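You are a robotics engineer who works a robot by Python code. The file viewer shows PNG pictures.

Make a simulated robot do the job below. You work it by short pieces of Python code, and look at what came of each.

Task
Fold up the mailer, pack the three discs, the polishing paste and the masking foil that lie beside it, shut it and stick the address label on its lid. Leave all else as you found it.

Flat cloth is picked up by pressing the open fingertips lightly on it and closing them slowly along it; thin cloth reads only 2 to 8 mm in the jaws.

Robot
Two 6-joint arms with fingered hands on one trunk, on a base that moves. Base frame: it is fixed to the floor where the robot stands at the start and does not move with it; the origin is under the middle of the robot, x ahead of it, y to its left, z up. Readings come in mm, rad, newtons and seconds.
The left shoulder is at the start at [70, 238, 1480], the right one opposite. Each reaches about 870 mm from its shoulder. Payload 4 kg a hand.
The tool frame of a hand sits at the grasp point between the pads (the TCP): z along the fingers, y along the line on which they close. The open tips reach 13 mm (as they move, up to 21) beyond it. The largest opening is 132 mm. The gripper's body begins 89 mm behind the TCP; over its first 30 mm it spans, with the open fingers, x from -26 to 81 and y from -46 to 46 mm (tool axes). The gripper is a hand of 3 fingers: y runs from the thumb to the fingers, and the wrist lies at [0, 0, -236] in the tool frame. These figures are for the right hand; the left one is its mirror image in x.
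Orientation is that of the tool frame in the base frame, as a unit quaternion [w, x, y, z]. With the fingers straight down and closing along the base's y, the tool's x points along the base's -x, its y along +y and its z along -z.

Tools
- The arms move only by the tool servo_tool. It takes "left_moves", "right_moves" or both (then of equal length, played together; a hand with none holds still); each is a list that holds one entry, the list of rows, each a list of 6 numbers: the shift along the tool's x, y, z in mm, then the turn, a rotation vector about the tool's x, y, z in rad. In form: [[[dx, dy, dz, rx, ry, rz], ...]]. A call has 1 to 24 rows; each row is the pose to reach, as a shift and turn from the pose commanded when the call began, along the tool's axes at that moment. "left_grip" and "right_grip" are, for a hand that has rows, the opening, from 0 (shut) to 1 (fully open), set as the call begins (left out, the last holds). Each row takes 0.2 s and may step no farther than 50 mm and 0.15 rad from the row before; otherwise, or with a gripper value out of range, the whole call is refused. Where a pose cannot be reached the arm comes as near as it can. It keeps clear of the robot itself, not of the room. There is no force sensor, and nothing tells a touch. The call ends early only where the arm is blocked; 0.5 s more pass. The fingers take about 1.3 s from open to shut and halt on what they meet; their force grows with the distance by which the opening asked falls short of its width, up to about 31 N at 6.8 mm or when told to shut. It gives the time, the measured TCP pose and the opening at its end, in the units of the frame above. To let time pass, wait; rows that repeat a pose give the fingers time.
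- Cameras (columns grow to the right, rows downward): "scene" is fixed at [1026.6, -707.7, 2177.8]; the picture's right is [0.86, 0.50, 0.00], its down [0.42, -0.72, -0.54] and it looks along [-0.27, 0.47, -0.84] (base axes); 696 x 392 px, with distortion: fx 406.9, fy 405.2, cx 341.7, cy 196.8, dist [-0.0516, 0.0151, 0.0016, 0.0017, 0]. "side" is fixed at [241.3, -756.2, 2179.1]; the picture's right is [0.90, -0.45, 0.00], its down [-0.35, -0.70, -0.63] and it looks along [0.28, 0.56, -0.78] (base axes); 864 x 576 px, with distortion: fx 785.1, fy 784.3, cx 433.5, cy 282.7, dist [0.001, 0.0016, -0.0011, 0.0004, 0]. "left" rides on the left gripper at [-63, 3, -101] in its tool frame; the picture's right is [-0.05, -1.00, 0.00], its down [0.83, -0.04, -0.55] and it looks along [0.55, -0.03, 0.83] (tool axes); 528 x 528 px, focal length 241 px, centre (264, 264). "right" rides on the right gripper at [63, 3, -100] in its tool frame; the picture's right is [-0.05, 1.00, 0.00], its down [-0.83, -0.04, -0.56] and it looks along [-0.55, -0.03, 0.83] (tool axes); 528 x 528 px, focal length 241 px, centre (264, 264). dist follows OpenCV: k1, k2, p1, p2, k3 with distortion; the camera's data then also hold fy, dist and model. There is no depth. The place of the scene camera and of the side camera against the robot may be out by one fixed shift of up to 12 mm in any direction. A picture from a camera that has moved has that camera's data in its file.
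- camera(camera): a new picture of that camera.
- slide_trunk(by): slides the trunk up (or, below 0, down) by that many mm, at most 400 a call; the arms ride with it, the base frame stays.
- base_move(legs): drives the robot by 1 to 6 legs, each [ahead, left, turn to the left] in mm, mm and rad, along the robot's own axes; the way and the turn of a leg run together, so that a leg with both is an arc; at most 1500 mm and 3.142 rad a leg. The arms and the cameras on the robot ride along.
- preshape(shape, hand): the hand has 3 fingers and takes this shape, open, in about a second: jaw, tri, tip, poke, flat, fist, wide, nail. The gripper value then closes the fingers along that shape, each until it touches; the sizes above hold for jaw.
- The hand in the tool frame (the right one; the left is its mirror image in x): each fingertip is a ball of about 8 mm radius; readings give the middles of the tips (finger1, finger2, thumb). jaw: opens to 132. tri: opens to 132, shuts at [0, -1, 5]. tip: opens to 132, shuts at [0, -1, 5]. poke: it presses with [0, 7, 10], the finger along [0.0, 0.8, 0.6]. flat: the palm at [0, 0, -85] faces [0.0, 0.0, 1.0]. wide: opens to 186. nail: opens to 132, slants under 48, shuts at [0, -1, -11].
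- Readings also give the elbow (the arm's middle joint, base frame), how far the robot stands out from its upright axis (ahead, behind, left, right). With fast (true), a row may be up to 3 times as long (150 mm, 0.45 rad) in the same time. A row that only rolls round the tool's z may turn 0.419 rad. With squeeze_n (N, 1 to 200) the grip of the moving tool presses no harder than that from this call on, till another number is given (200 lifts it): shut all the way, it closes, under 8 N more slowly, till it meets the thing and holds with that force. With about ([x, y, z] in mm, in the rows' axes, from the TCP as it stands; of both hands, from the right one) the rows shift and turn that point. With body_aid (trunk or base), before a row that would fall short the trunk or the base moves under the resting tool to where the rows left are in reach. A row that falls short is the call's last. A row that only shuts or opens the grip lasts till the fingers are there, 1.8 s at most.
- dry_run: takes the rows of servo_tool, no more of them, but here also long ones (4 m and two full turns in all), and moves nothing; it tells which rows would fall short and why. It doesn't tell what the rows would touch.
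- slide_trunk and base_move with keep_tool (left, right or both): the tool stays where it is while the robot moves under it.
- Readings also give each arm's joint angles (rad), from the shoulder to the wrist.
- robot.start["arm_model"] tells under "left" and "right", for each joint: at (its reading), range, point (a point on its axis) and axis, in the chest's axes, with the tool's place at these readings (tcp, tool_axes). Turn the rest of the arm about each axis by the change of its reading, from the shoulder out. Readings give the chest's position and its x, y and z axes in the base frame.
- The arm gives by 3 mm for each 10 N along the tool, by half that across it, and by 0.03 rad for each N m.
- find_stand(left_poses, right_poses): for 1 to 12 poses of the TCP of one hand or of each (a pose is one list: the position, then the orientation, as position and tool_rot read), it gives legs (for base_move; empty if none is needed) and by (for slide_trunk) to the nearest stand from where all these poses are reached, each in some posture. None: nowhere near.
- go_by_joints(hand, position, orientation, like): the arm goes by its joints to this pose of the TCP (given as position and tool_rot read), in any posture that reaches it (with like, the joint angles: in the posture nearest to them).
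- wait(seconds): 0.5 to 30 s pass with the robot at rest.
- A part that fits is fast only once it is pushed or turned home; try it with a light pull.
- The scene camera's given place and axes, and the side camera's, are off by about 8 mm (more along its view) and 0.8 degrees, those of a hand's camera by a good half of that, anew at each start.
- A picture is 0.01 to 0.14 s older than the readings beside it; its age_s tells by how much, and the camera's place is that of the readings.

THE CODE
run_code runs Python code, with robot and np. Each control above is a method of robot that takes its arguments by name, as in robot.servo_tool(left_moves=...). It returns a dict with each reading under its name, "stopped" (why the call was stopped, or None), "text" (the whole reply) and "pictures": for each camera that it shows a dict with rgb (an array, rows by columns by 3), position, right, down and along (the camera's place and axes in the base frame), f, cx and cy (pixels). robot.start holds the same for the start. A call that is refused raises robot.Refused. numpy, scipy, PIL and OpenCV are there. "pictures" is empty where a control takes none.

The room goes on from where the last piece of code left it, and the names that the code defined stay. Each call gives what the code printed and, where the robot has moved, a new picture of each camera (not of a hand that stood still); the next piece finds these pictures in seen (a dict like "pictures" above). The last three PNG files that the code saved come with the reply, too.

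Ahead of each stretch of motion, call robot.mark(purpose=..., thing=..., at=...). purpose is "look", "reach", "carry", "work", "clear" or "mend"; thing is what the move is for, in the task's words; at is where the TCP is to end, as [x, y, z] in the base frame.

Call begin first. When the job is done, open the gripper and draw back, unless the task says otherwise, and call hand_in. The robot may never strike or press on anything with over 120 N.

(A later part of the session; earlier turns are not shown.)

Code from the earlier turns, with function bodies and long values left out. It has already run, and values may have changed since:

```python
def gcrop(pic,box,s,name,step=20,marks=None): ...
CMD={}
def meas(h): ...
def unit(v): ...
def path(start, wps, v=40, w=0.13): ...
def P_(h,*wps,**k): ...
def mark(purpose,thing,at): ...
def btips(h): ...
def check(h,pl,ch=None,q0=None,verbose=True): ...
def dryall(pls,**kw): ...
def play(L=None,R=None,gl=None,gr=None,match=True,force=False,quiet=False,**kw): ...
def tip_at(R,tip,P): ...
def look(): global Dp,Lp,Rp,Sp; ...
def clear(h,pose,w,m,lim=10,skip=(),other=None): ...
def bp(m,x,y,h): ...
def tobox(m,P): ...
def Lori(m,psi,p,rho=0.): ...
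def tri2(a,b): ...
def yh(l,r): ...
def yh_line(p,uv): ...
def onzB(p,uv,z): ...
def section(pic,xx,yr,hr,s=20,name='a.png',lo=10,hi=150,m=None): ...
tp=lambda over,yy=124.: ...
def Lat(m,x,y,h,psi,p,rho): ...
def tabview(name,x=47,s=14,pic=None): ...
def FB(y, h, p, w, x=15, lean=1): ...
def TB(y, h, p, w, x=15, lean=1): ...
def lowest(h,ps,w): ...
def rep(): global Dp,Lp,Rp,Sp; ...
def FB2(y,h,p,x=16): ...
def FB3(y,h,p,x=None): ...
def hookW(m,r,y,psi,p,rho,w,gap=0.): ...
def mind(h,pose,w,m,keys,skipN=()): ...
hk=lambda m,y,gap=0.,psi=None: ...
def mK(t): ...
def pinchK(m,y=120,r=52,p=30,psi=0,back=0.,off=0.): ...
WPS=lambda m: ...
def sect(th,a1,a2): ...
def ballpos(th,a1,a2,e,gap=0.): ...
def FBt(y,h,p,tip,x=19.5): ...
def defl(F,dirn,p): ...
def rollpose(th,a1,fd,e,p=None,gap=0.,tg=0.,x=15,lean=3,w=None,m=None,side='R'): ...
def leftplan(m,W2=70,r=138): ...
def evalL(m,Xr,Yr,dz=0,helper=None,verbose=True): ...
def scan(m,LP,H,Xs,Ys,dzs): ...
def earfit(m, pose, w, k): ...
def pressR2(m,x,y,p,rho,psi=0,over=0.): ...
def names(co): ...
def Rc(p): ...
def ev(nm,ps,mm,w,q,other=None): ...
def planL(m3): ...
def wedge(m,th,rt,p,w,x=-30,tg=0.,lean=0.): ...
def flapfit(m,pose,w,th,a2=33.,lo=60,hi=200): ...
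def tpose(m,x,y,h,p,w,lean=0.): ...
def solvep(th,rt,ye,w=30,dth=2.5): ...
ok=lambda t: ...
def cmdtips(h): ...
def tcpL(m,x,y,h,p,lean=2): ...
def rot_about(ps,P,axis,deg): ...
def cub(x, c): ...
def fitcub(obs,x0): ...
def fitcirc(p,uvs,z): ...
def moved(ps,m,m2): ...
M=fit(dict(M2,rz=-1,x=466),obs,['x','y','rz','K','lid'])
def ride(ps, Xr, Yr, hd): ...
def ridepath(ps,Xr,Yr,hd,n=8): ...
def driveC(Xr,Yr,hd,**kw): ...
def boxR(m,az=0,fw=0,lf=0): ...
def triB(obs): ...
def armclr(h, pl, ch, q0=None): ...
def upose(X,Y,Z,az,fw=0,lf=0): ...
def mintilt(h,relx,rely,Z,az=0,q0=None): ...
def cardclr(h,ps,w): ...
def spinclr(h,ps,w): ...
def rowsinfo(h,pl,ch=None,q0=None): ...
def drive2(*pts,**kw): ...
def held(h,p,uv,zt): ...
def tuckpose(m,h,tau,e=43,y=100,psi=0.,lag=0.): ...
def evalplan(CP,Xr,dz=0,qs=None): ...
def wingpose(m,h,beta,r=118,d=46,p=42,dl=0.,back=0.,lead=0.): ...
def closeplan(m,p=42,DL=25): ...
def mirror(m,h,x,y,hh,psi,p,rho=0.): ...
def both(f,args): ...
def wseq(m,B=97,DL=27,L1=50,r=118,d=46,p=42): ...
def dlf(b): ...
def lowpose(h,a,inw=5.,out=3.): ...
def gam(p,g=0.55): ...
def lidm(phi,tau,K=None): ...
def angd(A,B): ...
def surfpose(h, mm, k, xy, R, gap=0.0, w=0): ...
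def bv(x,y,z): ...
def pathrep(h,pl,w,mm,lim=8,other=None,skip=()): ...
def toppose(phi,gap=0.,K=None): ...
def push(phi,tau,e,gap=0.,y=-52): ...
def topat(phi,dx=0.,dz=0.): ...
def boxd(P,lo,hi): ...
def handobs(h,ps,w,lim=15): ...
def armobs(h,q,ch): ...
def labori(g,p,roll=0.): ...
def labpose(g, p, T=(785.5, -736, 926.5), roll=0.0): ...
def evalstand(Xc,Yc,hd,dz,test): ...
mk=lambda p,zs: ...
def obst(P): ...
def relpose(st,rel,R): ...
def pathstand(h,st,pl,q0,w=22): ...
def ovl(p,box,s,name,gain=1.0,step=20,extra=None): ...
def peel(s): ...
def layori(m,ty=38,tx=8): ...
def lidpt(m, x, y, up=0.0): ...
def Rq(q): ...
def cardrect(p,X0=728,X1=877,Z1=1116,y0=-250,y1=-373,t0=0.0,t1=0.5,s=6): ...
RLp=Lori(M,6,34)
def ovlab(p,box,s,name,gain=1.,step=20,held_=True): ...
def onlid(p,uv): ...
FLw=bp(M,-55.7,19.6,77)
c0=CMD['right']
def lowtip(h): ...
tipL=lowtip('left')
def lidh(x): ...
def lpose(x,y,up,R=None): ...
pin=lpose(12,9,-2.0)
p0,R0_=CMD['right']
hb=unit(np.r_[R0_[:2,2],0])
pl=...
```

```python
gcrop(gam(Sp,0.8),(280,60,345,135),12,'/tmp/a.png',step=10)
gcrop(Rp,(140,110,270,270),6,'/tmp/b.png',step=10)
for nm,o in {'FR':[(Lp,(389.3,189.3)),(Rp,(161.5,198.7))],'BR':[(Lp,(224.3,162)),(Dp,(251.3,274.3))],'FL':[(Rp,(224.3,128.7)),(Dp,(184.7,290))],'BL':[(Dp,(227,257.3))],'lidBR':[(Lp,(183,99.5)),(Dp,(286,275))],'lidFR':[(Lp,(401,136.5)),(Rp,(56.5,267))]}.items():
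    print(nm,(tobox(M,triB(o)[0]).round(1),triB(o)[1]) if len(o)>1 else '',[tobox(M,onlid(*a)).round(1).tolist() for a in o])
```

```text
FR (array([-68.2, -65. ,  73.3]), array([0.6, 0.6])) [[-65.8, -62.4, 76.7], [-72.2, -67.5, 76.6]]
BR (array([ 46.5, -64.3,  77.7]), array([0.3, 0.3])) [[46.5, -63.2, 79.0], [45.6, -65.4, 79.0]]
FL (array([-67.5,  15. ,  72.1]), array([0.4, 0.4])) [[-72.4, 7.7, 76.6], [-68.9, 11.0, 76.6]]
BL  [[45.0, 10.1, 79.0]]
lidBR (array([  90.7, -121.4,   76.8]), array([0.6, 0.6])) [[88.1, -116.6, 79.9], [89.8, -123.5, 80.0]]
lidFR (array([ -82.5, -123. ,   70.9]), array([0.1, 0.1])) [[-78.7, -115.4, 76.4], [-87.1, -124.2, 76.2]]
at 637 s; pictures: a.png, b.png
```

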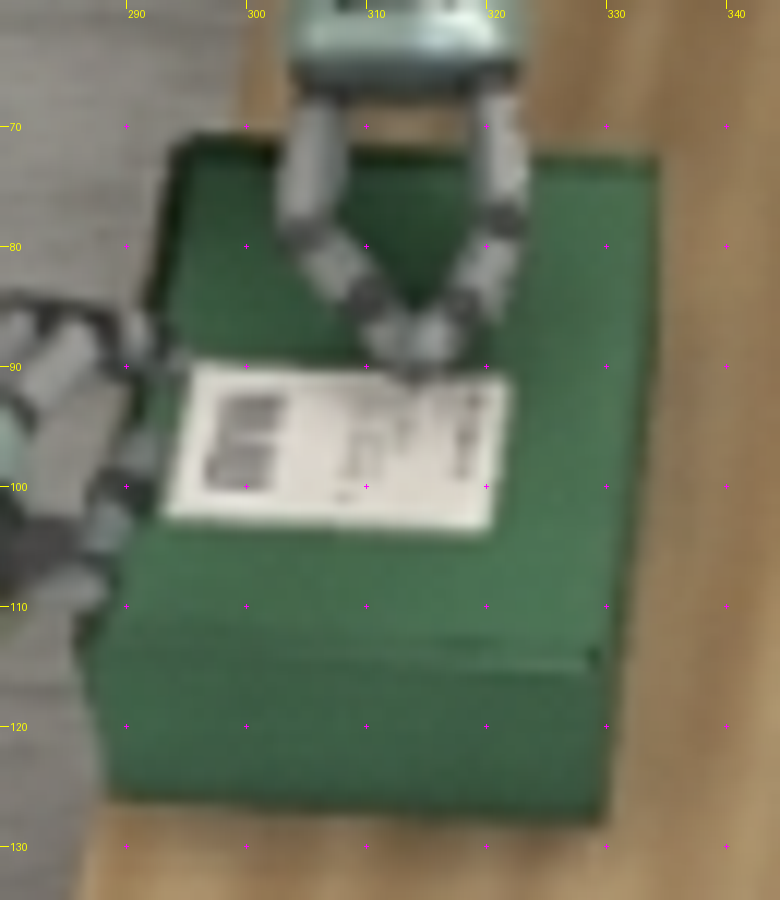

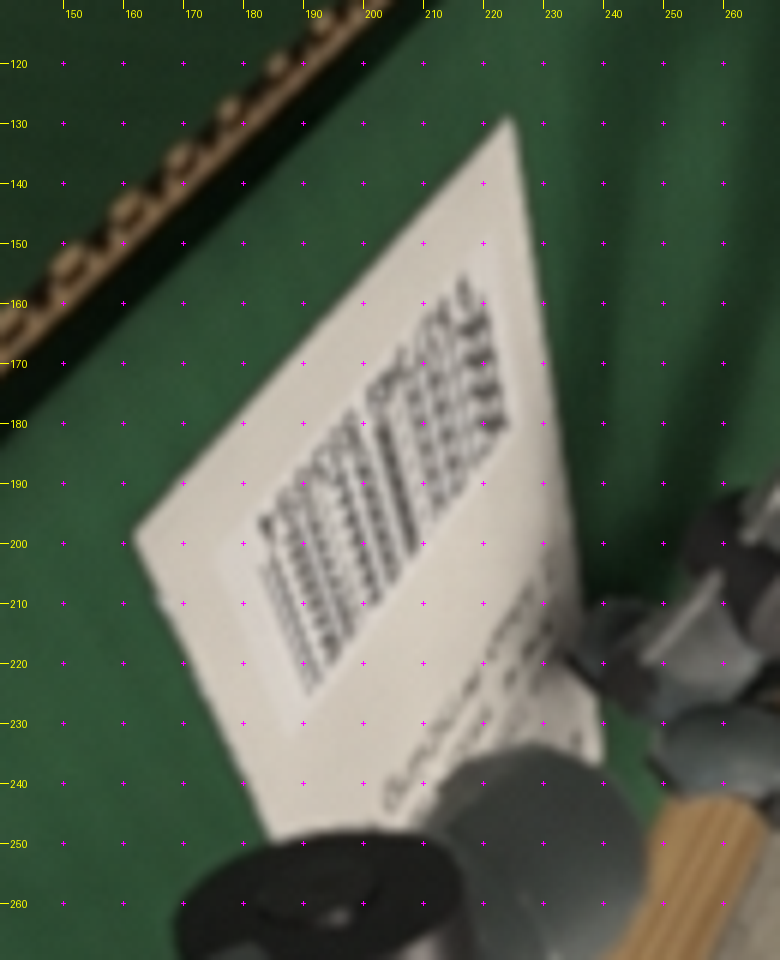

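```python
p0,R0_=CMD['left']
pl=[(p0+bv(12.5*f,8*f,0.4*f),R0_) for f in (0.2,0.45,0.72,1.0)]
mark('work','address label (slide it to its spot)',pl[-1][0])
play(L=pl)
look()
ovlab(Lp,(130,60,450,360),3,'/tmp/a.png',held_=False); ovlab(Rp,(20,60,340,400),3,'/tmp/b.png',gain=1.1,held_=False); ovlab(Dp,(130,190,310,350),5.5,'/tmp/c.png',gain=1.2,held_=False)
print([tobox(M,t).round(1) for t in btips('left')])
```

```text
left p [467.9 256.9 950. ] cmd-meas [ 0.3  0.9 -0.7] dang 0.4 w 0.1 q [0.131, -0.084, 0.0, 1.262, 0.915, -1.386, -0.086]
right p [375.4 163.  991.8] cmd-meas [-1.2 -1.2 -0.3] dang 0.3 w 15.4 q [-0.405, 0.171, 0.0, 1.728, 1.485, -1.045, -1.885]
chest [   5.8  246.2 1480.2] [0.02, 0.05, 0.81]
[array([ 26.3,   2.1, 104.4]), array([23.2, 16. , 85.1]), array([21.2, 10.5, 95.5])]
at 639 s; pictures: scene, left, side, a.png, b.png, c.png
```

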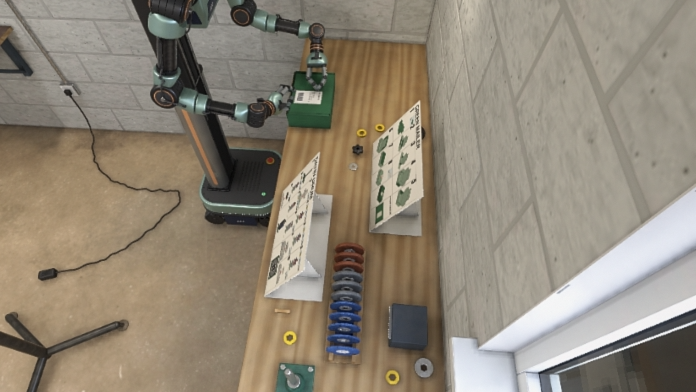

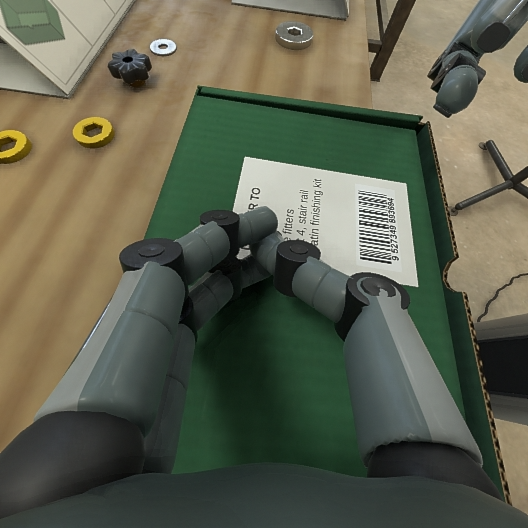

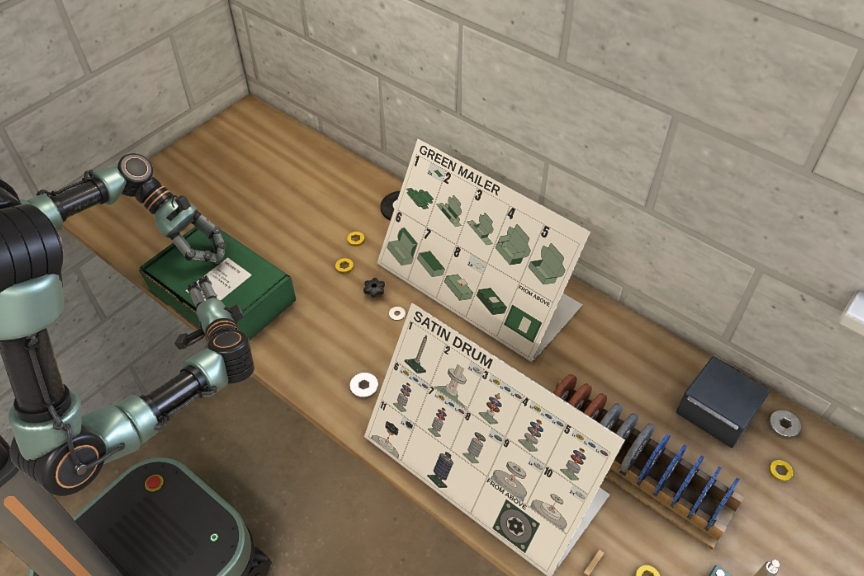

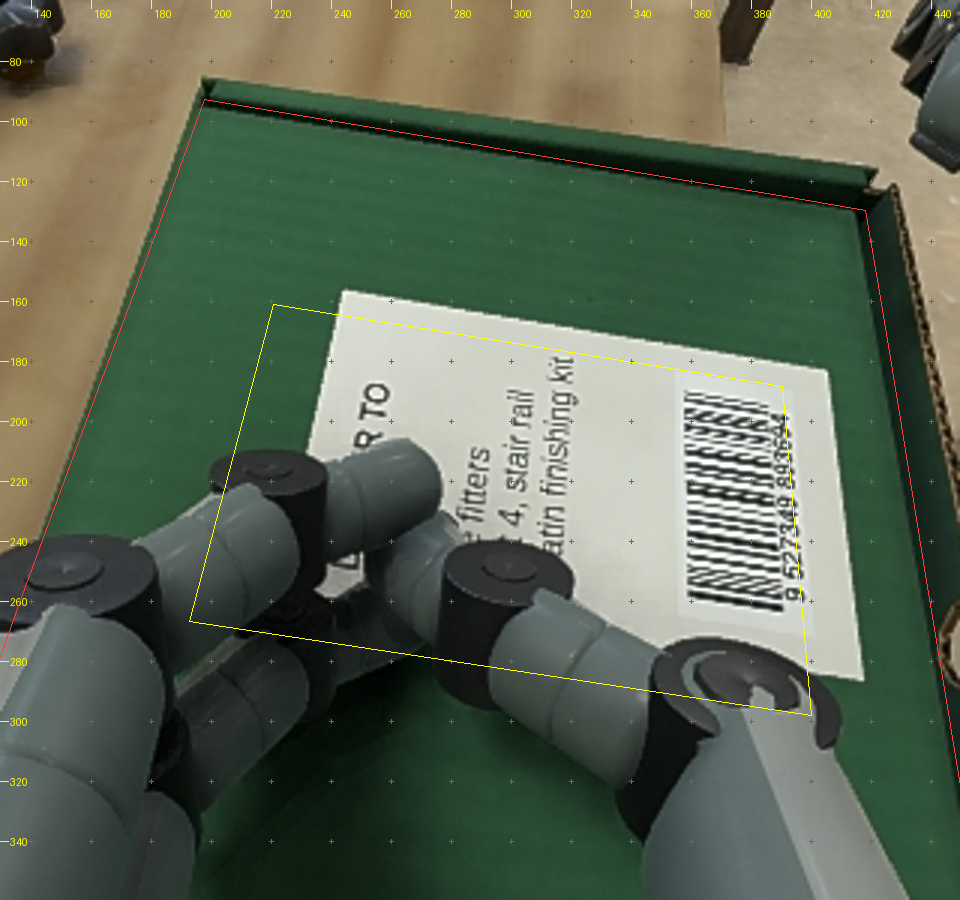

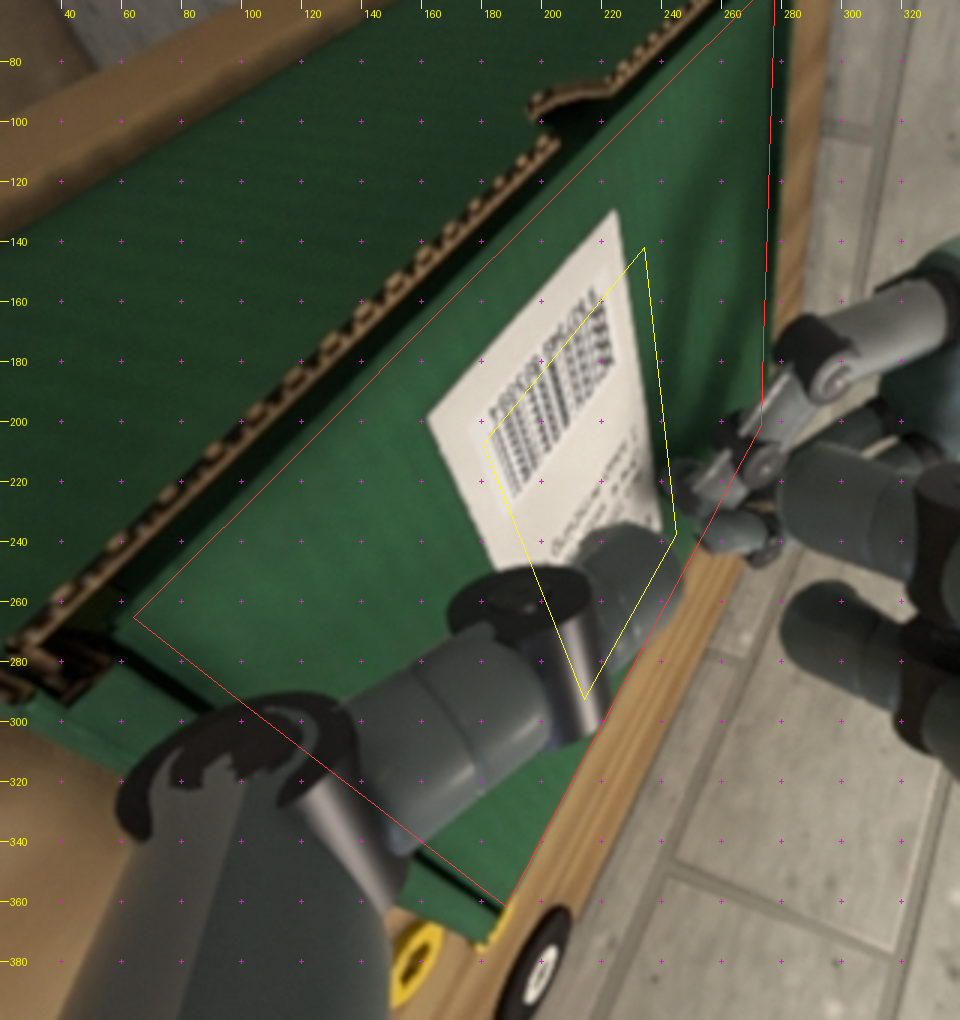

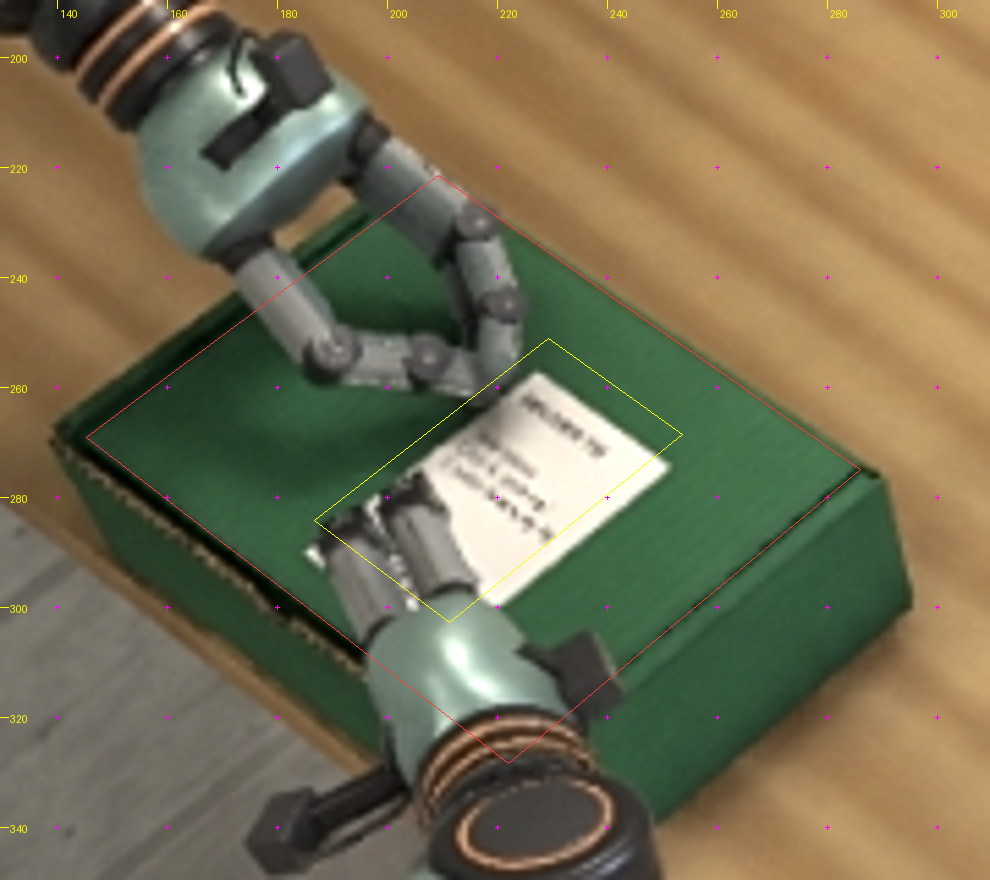

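```python
def lidh(x): return 72.3+(x+68)*0.0456
tipL=lowtip('left'); print(tipL.round(1))
def pit(y): return np.interp(y,[-55,-36,-17,2],[17,22,27,32])
def rub(x,y,up=-2.6): return tip_at(Lori(M,np.interp(y,[-55,2],[-2,4]),pit(y)),tipL,bp(M,x,y,lidh(x)+9.0+up)),Lori(M,np.interp(y,[-55,2],[-2,4]),pit(y))
Rs=labori(24,44); thumb=np.array([0,-2.5,4.3])
def rpose(x,y,up): return tip_at(Rs,thumb,bp(M,x,y,lidh(x)+8.3+up)),Rs
SX,SY=-20,-107
plR=P_('right',rpose(SX,SY,16),rpose(SX,SY,4)+(12,),rpose(SX,SY,-2.5)+(4,))
plL0=P_('left',rub(30,10,7),rub(38,2,5))
serp=path(rub(38,2,5),[rub(38,2)+(4,),rub(-60,2),rub(-60,-17),rub(38,-17),rub(38,-36),rub(-60,-36),rub(-60,-55),rub(38,-55)],v=15)
check('right',plR); check('left',plL0+serp)
mm=dict(M,lid=M['lid']+1.3)
print(clear('right',plR[-1],0,mm,lim=8))
for ps in serp[::3]: print(tobox(M,ps[0]).round(0),[c for c in clear('left',ps,0,mm,lim=8,other=('right',plR[-1],0)) if 'lid:ftip' not in c])
print(dryall({'left':plL0+serp,'right':[plR[-1]]*len(plL0+serp)}))
```

```text
[12.   1.3  3.7]
right n 7 ikerr 0.0 margin 0.51 self 0.25 |j6|>1.05 jump 0.17 armYmax 49 armZmin 1029 q [-0.19, 0.1, 0.0, 1.66, 0.88, -1.19, -1.32]
left n 38 ikerr 0.0 margin 0.25 self -0.00 |j6|>1.35 jump 0.14 armYmax 531 armZmin 959 q [0.48, -0.13, 0.0, 0.51, 1.23, -1.35, -0.53]
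['lid:ttip -1', 'eFR:tmid -2', 'SR:tmid -7', 'spR:tmid -7', 'IR:tdist -5', 'WR:tdist -0']
[37. -1. 99.] []
[ 9. -1. 94.] []
[-33.  -1.  92.] []
[-61. -10.  91.] []
[-33. -19.  93.] []
[  9. -19.  95.] []
[ 37. -28.  96.] []
[  9. -37.  95.] []
[-33. -37.  93.] []
[-61. -46.  92.] []
[-33. -55.  93.] []
[  9. -55.  95.] []
every row is in reach
left fingertips at the last pose, as now bent (base frame): [[369.0, 363.0, 960.0], [365.0, 370.0, 937.0], [363.0, 367.0, 949.0]]
right fingertips at the last pose, as now bent (base frame): [[320.0, 312.0, 945.0], [344.0, 312.0, 945.0], [332.0, 290.0, 924.0]]
at 641 s; pictures: scene, side
```

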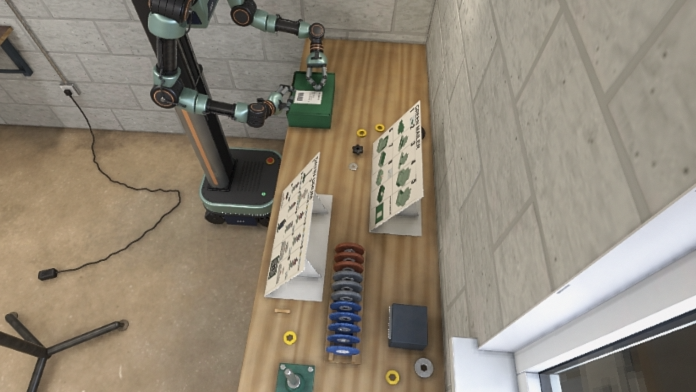

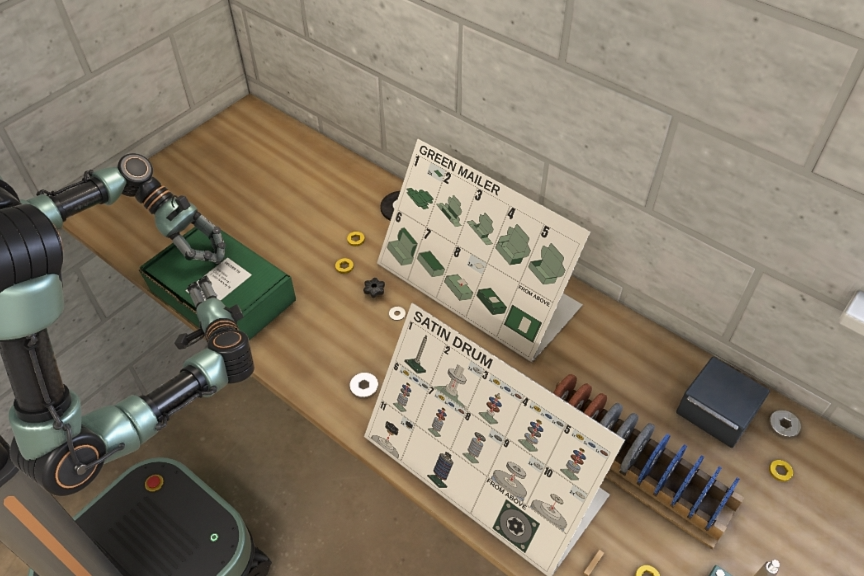

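```python
Rs=labori(22,60); SX,SY=-20,-101
plR=P_('right',rpose(SX,SY,16),rpose(SX,SY,4)+(12,),rpose(SX,SY,-2.5)+(4,))
check('right',plR)
for ps in plR: print(tobox(M,ps[0]).round(0),clear('right',ps,0,mm,lim=8))
print([[c for c in clear('left',ps,0,mm,lim=8,other=('right',plR[-1],0)) if 'lid:ftip' not in c] for ps in serp[-8:]])
t=dryall({'left':plL0+serp,'right':[plR[-1]]*len(plL0+serp)}); print(t)
assert 'every row is in reach' in t and not any(c[:2] in ('SR','sp','IR') and int(c.split()[-1])<2 for c in clear('right',plR[-1],0,mm,lim=8))
mark('reach','mailer (steady it) and address label',plR[-1][0])
play(L=plL0+[serp[0],serp[1]],R=plR,gr=0.,squeeze_n=20)
print([tobox(M,t).round(1) for t in btips('left')],[tobox(M,t).round(1) for t in btips('right')])
```

```text
right n 9 ikerr 0.0 margin 0.33 self 0.08 |j6|>1.05 jump 0.19 armYmax 104 armZmin 1034 q [-0.13, -0.06, 0.0, 1.74, 0.42, -1.42, -1.21]
[-63. -86. 133.] []
[-54. -89. 127.] []
[-46. -92. 121.] []
[-37. -95. 115.] []
[-29. -98. 110.] []
[ -20. -101.  104.] []
[ -20. -101.   92.] ['lid:ftip 5', 'spR:tmid 7', 'IR:tmid 7']
[ -20. -101.   89.] ['lid:ftip 1', 'SR:tmid 5', 'spR:tmid 3', 'IR:tmid 3']
[ -20. -101.   85.] ['lid:ftip -2', 'eFR:tmid 5', 'SR:tmid 3', 'spR:tmid 0', 'IR:tmid 0', 'WR:tmid 6']
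[[], ['other:ftip-fmid 14'], ['other:ftip-fmid 9'], ['other:ftip-fmid 9'], ['other:ftip-fmid 16'], [], [], []]
every row is in reach
left fingertips at the last pose, as now bent (base frame): [[368.0, 364.0, 960.0], [365.0, 370.0, 937.0], [363.0, 367.0, 949.0]]
right fingertips at the last pose, as now bent (base frame): [[317.0, 320.0, 941.0], [341.0, 321.0, 941.0], [330.0, 293.0, 927.0]]
Traceback (most recent call last):
  File "code402", line 7, in <module>
    assert 'every row is in reach' in t and not any(c[:2] in ('SR','sp','IR') and int(c.split()[-1])<2 for c in clear('right',plR[-1],0,mm,lim=8))
           ^^^^^^^^^^^^^^^^^^^^^^^^^^^^^^^^^^^^^^^^^^^^^^^^^^^^^^^^^^^^^^^^^^^^^^^^^^^^^^^^^^^^^^^^^^^^^^^^^^^^^^^^^^^^^^^^^^^^^^^^^^^^^^^^^^^^^^^
AssertionError
at 643 s; pictures: scene, side
```

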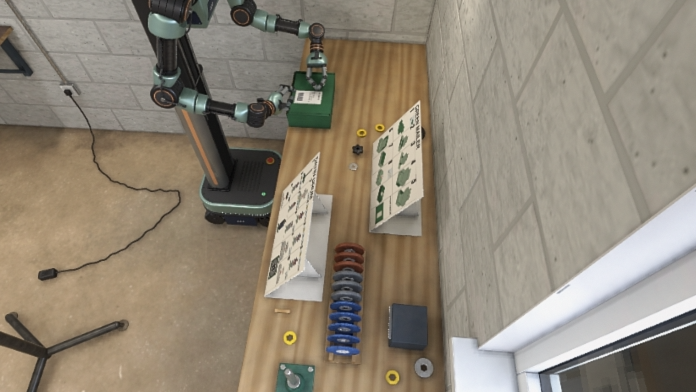

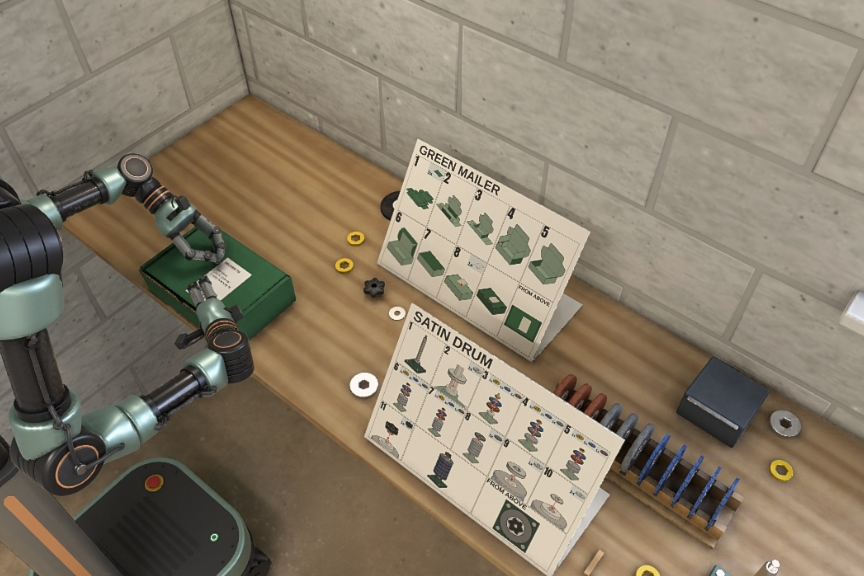

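```python
Rs=labori(22,57); SX,SY=70,-97
plR=P_('right',rpose(SX-25,SY,22),rpose(SX,SY,5)+(16,),rpose(SX,SY,-2.2)+(4,))
check('right',plR)
for ps in plR: print(tobox(M,ps[0]).round(0),clear('right',ps,0,mm,lim=8))
print([[c for c in clear('left',ps,0,mm,lim=8,other=('right',plR[-1],0)) if 'lid:ftip' not in c] for ps in serp[-8:]])
t=dryall({'left':plL0+serp,'right':[plR[-1]]*len(plL0+serp)}); print(t[:30])
assert 'every row is in reach' in t and not any(c[:2] in ('SR','sp','IR') and int(c.split()[-1])<2 for c in clear('right',plR[-1],0,mm,lim=8))
mark('reach','mailer (steady it) and address label',plR[-1][0])
play(L=plL0+[serp[0],serp[1]],R=plR,gr=0.,squeeze_n=20)
print([tobox(M,t).round(1) for t in btips('left')],[tobox(M,t).round(1) for t in btips('right')])
```

```text
right n 10 ikerr 0.0 margin 0.37 self 0.11 |j6|>1.06 jump 0.18 armYmax 95 armZmin 1034 q [0.15, -0.03, 0.0, 1.43, 0.51, -1.36, -1.22]
[-52. -85. 134.] []
[-32. -88. 130.] []
[-13. -90. 126.] []
[  6. -92. 121.] []
[ 26. -95. 117.] []
[ 45. -97. 113.] []
[ 57. -97. 105.] []
[ 70. -97.  97.] ['K:ftip 8', 'lid:ttip 6']
[ 70. -97.  93.] ['K:ftip 5', 'lid:ttip 2', 'spR:tmid 7', 'IR:tmid 7']
[ 70. -97.  90.] ['K:ftip 2', 'lid:ttip -1', 'eKR:tmid 8', 'SR:tmid 7', 'spR:tmid 4', 'IR:tmid 4', 'WR:tmid 4']
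[[], [], [], [], [], [], [], ['other:ftip-fmid 16']]
every row is in reach
left fin
left p [481.9 243.4 950.5] cmd-meas [ 0.6 -0.2 -1.9] dang 0.4 w 0.1 q [0.209, -0.101, 0.0, 1.14, 0.937, -1.377, -0.138]
right p [515.1 147.9 943.2] cmd-meas [ 0.3 -0.6 -0.6] dang 0.2 w 0.0 q [0.133, -0.033, 0.0, 1.454, 0.506, -1.37, -1.216]
chest [   7.2  247.1 1479.2] [0.0, 0.08, 0.81]
[array([ 39.9, -11.1, 105.2]), array([37.3,  2.2, 85.4]), array([35.2, -2.4, 96.7])] [array([ 60.3, -88.2,  88.2]), array([ 82.9, -97.5,  88.2]), array([ 69.7, -97.9,  88. ])]
at 649 s; pictures: scene, right, left, side
```

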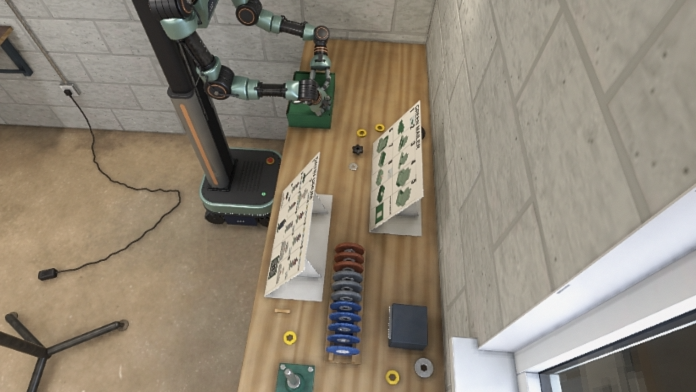

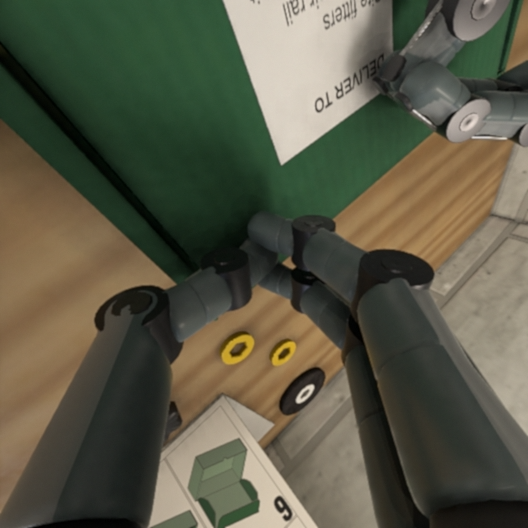

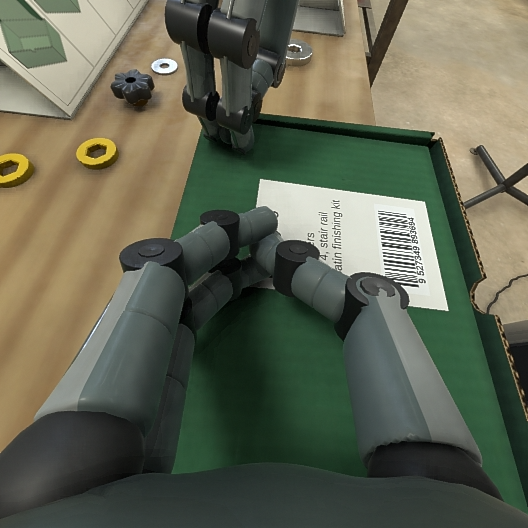

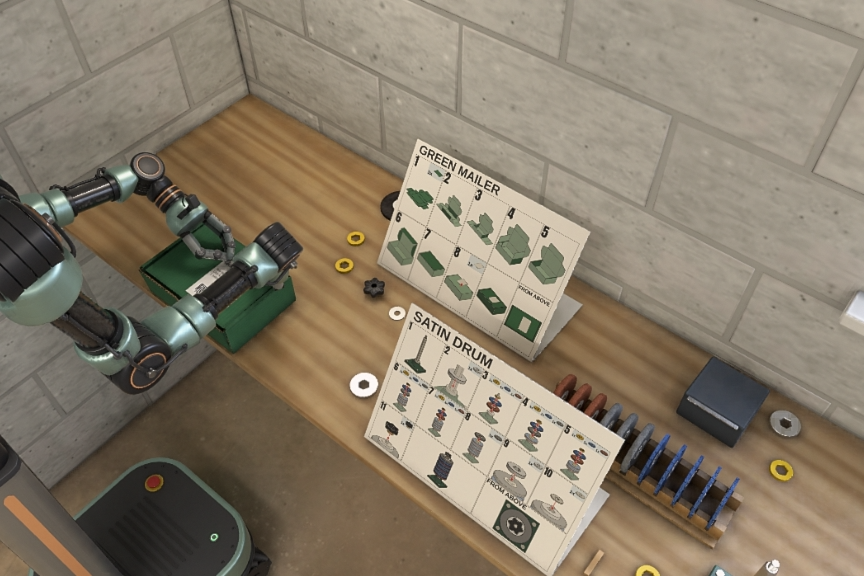

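```python
hold=(CMD['right'][0]+np.array([0,0,-2.5]),CMD['right'][1])
s1=path(CMD['left'],[rub(-60,2),rub(-60,-17),rub(38,-17)],v=15)
s1=[CMD['left']]+s1
mark('work','address label (rub it down)',s1[-1][0])
play(L=s1,R=[hold]*len(s1))
look()
ovlab(Lp,(130,60,480,360),3,'/tmp/a.png',held_=False)
print([tobox(M,t).round(1) for t in btips('left')],[tobox(M,t).round(1) for t in btips('right')])
```

```text
left p [482.2 226.5 950.2] cmd-meas [ 0.1 -1.2 -1.4] dang 0.3 w 0.1 q [0.258, -0.105, 0.0, 1.011, 1.03, -1.374, -0.237]
right p [515.8 147.9 941.7] cmd-meas [-0.5 -0.6 -1.6] dang 0.2 w 0.0 q [0.131, -0.033, 0.0, 1.454, 0.508, -1.367, -1.218]
chest [   7.5  247.2 1479.2] [0.0, 0.09, 0.81]
[array([ 40.3, -28. , 105.6]), array([ 37.9, -15.8,  84.9]), array([ 36.5, -19.1,  96.3])] [array([ 61.1, -88.2,  86.7]), array([ 83.6, -97.5,  86.7]), array([ 70.4, -97.9,  86.5])]
at 654 s; pictures: scene, left, side, a.png
```

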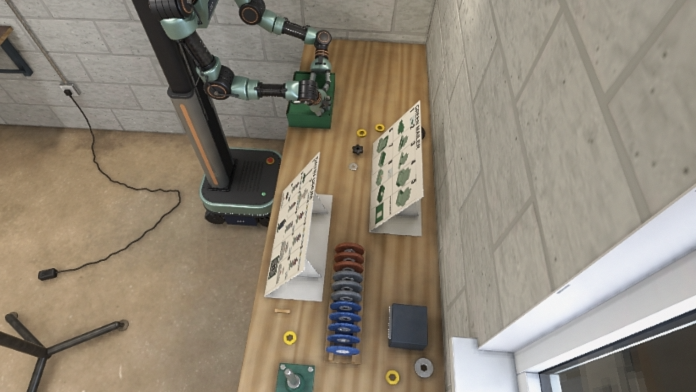

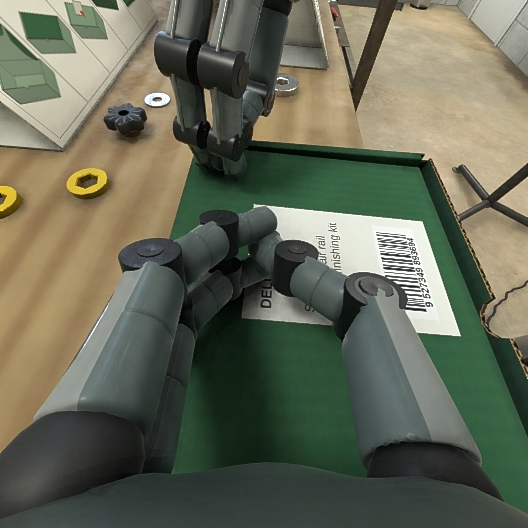

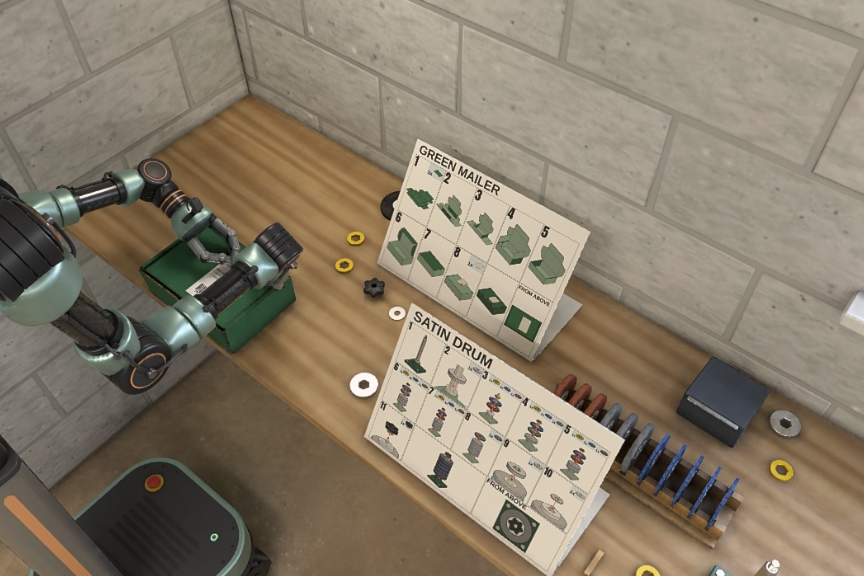

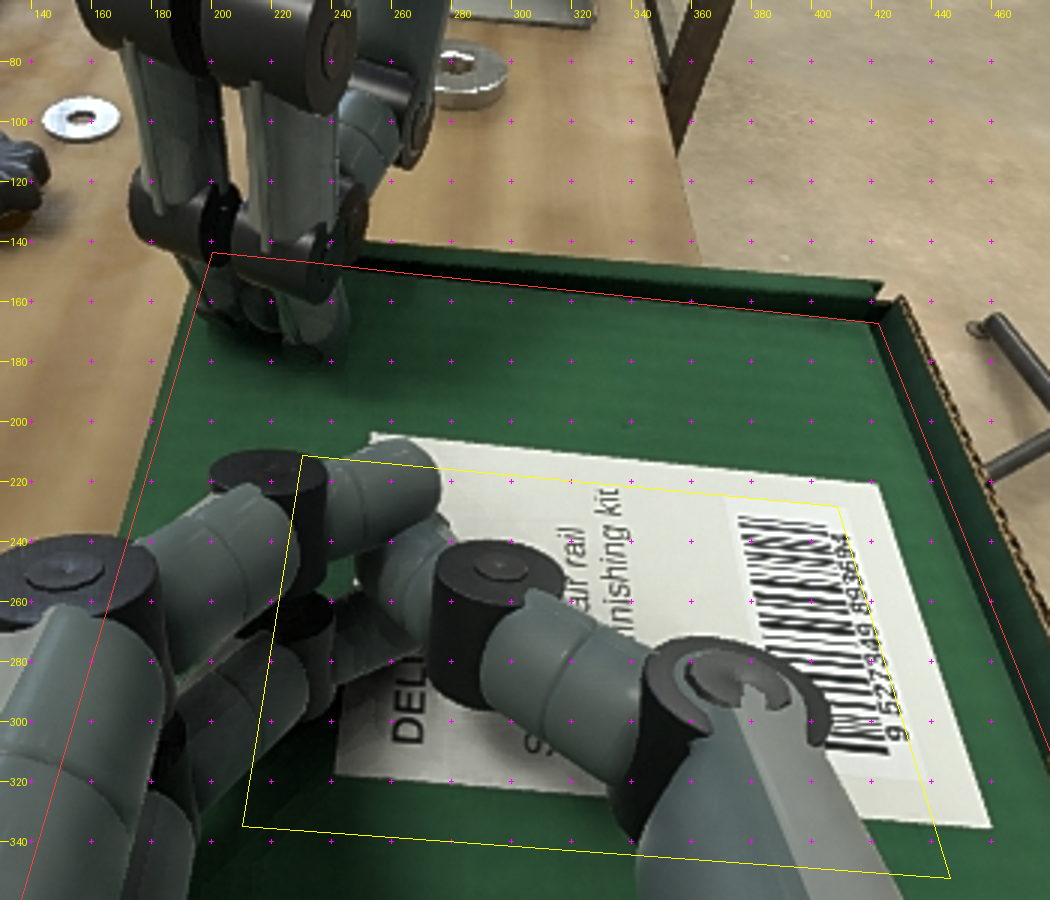

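```python
s2=path(CMD['left'],[rub(38,-36,-3.6),rub(-60,-36,-3.6)],v=15); s3=path(s2[-1],[rub(-60,-55,-3.6),rub(38,-55,-3.6)],v=15)
mark('work','address label (rub it down)',s3[-1][0])
play(L=s2+s3)
look()
ovlab(Lp,(130,100,500,420),2.8,'/tmp/a.png',held_=False)
print([tobox(M,t).round(1) for t in btips('left')],[tobox(M,t).round(1) for t in btips('right')])
```

```text
left p [482.9 190.8 949.5] cmd-meas [-0.6 -1.2 -1.5] dang 0.4 w 0.1 q [0.436, -0.126, 0.0, 0.599, 1.218, -1.368, -0.497]
right p [515.8 147.9 941.6] cmd-meas [-0.5 -0.6 -1.5] dang 0.3 w 0.0 q [0.129, -0.033, 0.0, 1.456, 0.508, -1.367, -1.218]
chest [   8.4  246.3 1478.3] [0.01, 0.11, 0.81]
[array([ 40.3, -60.6, 106.7]), array([ 38.6, -53.9,  84. ]), array([ 37.1, -55. ,  95.8])] [array([ 61.1, -88.2,  86.6]), array([ 83.6, -97.5,  86.6]), array([ 70.3, -97. ,  86.2])]
at 660 s; pictures: scene, left, side, a.png
```

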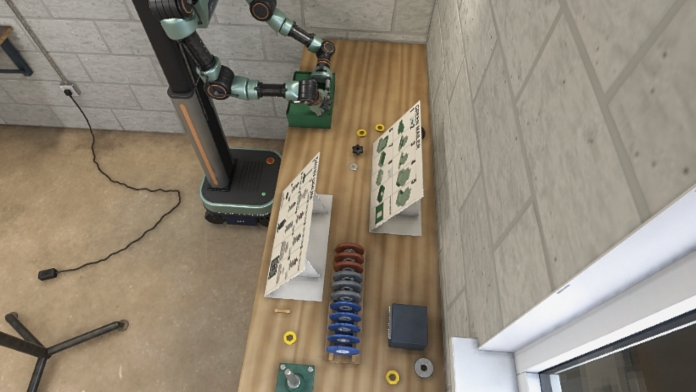

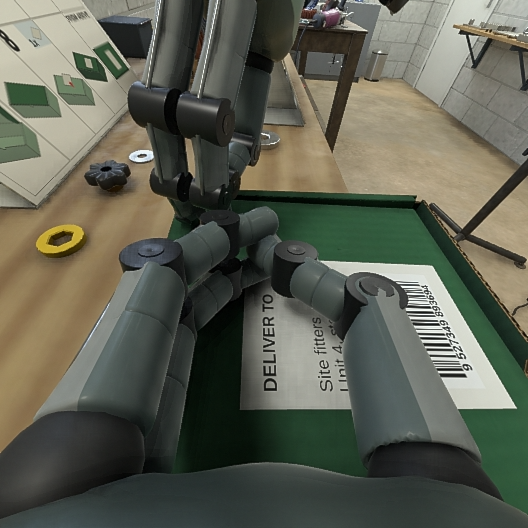

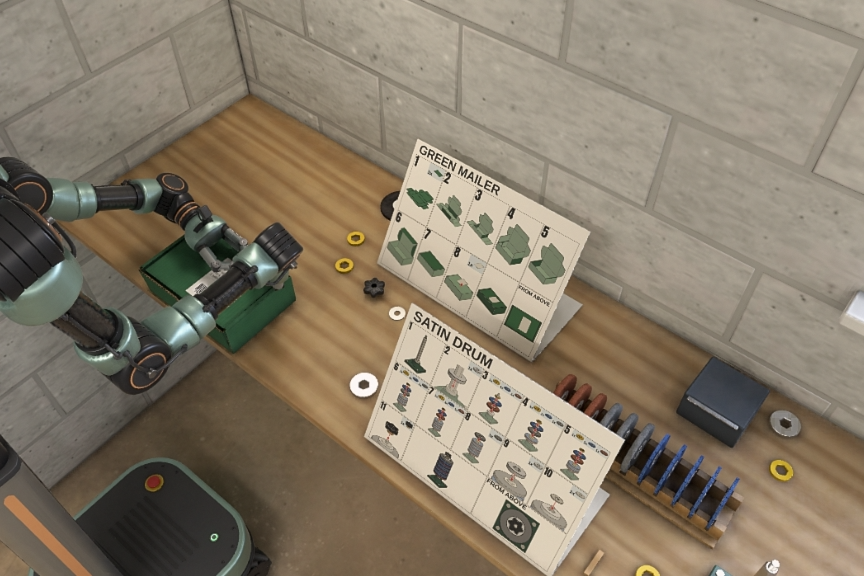

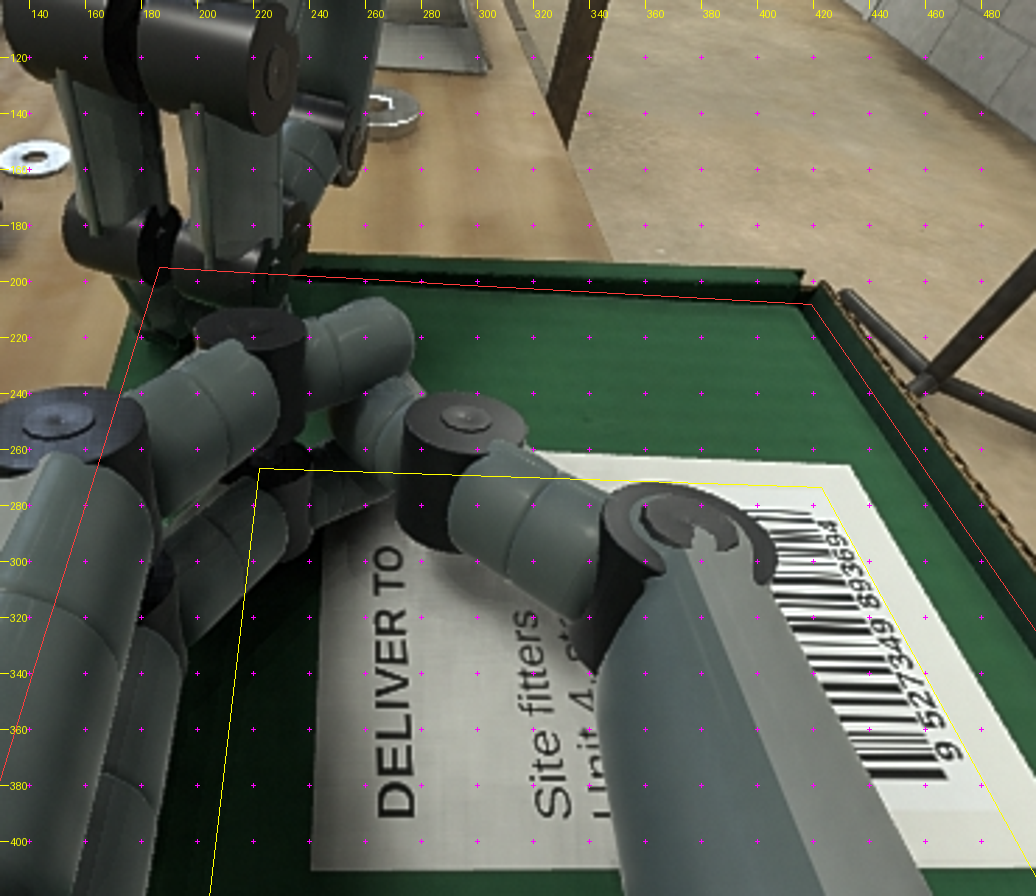

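```python
gcrop(gam(Rp,0.7),(280,40,480,220),5,'/tmp/a.png',step=20)
p0,R0_=CMD['left']; z0=meas('left')[0][2]
mark('work','address label (press it on)',p0-np.array([0,0,3.]))
play(L=[(p0-np.array([0,0,3.]),R0_)]*2)
print('moved',meas('left')[0][2]-z0,[tobox(M,t).round(1) for t in btips('left')])
look(); gcrop(gam(Rp,0.7),(280,40,480,220),5,'/tmp/b.png',step=20)
```

```text
left p [483.  189.3 948.2] cmd-meas [-0.8  0.3 -3.2] dang 0.5 w 0.1 q [0.454, -0.126, 0.0, 0.56, 1.227, -1.361, -0.52]
right p [515.7 147.6 941.4] cmd-meas [-0.4 -0.3 -1.3] dang 0.4 w 0.0 q [0.131, -0.033, 0.0, 1.452, 0.508, -1.365, -1.22]
chest [   7.4  247.7 1478.4] [0.01, 0.07, 0.81]
moved -1.2999999999999545 [array([ 38.7, -62.7, 105. ]), array([ 38.2, -54.6,  83. ]), array([ 37.2, -56.4,  94.5])]
at 661 s; pictures: scene, side, a.png, b.png
```

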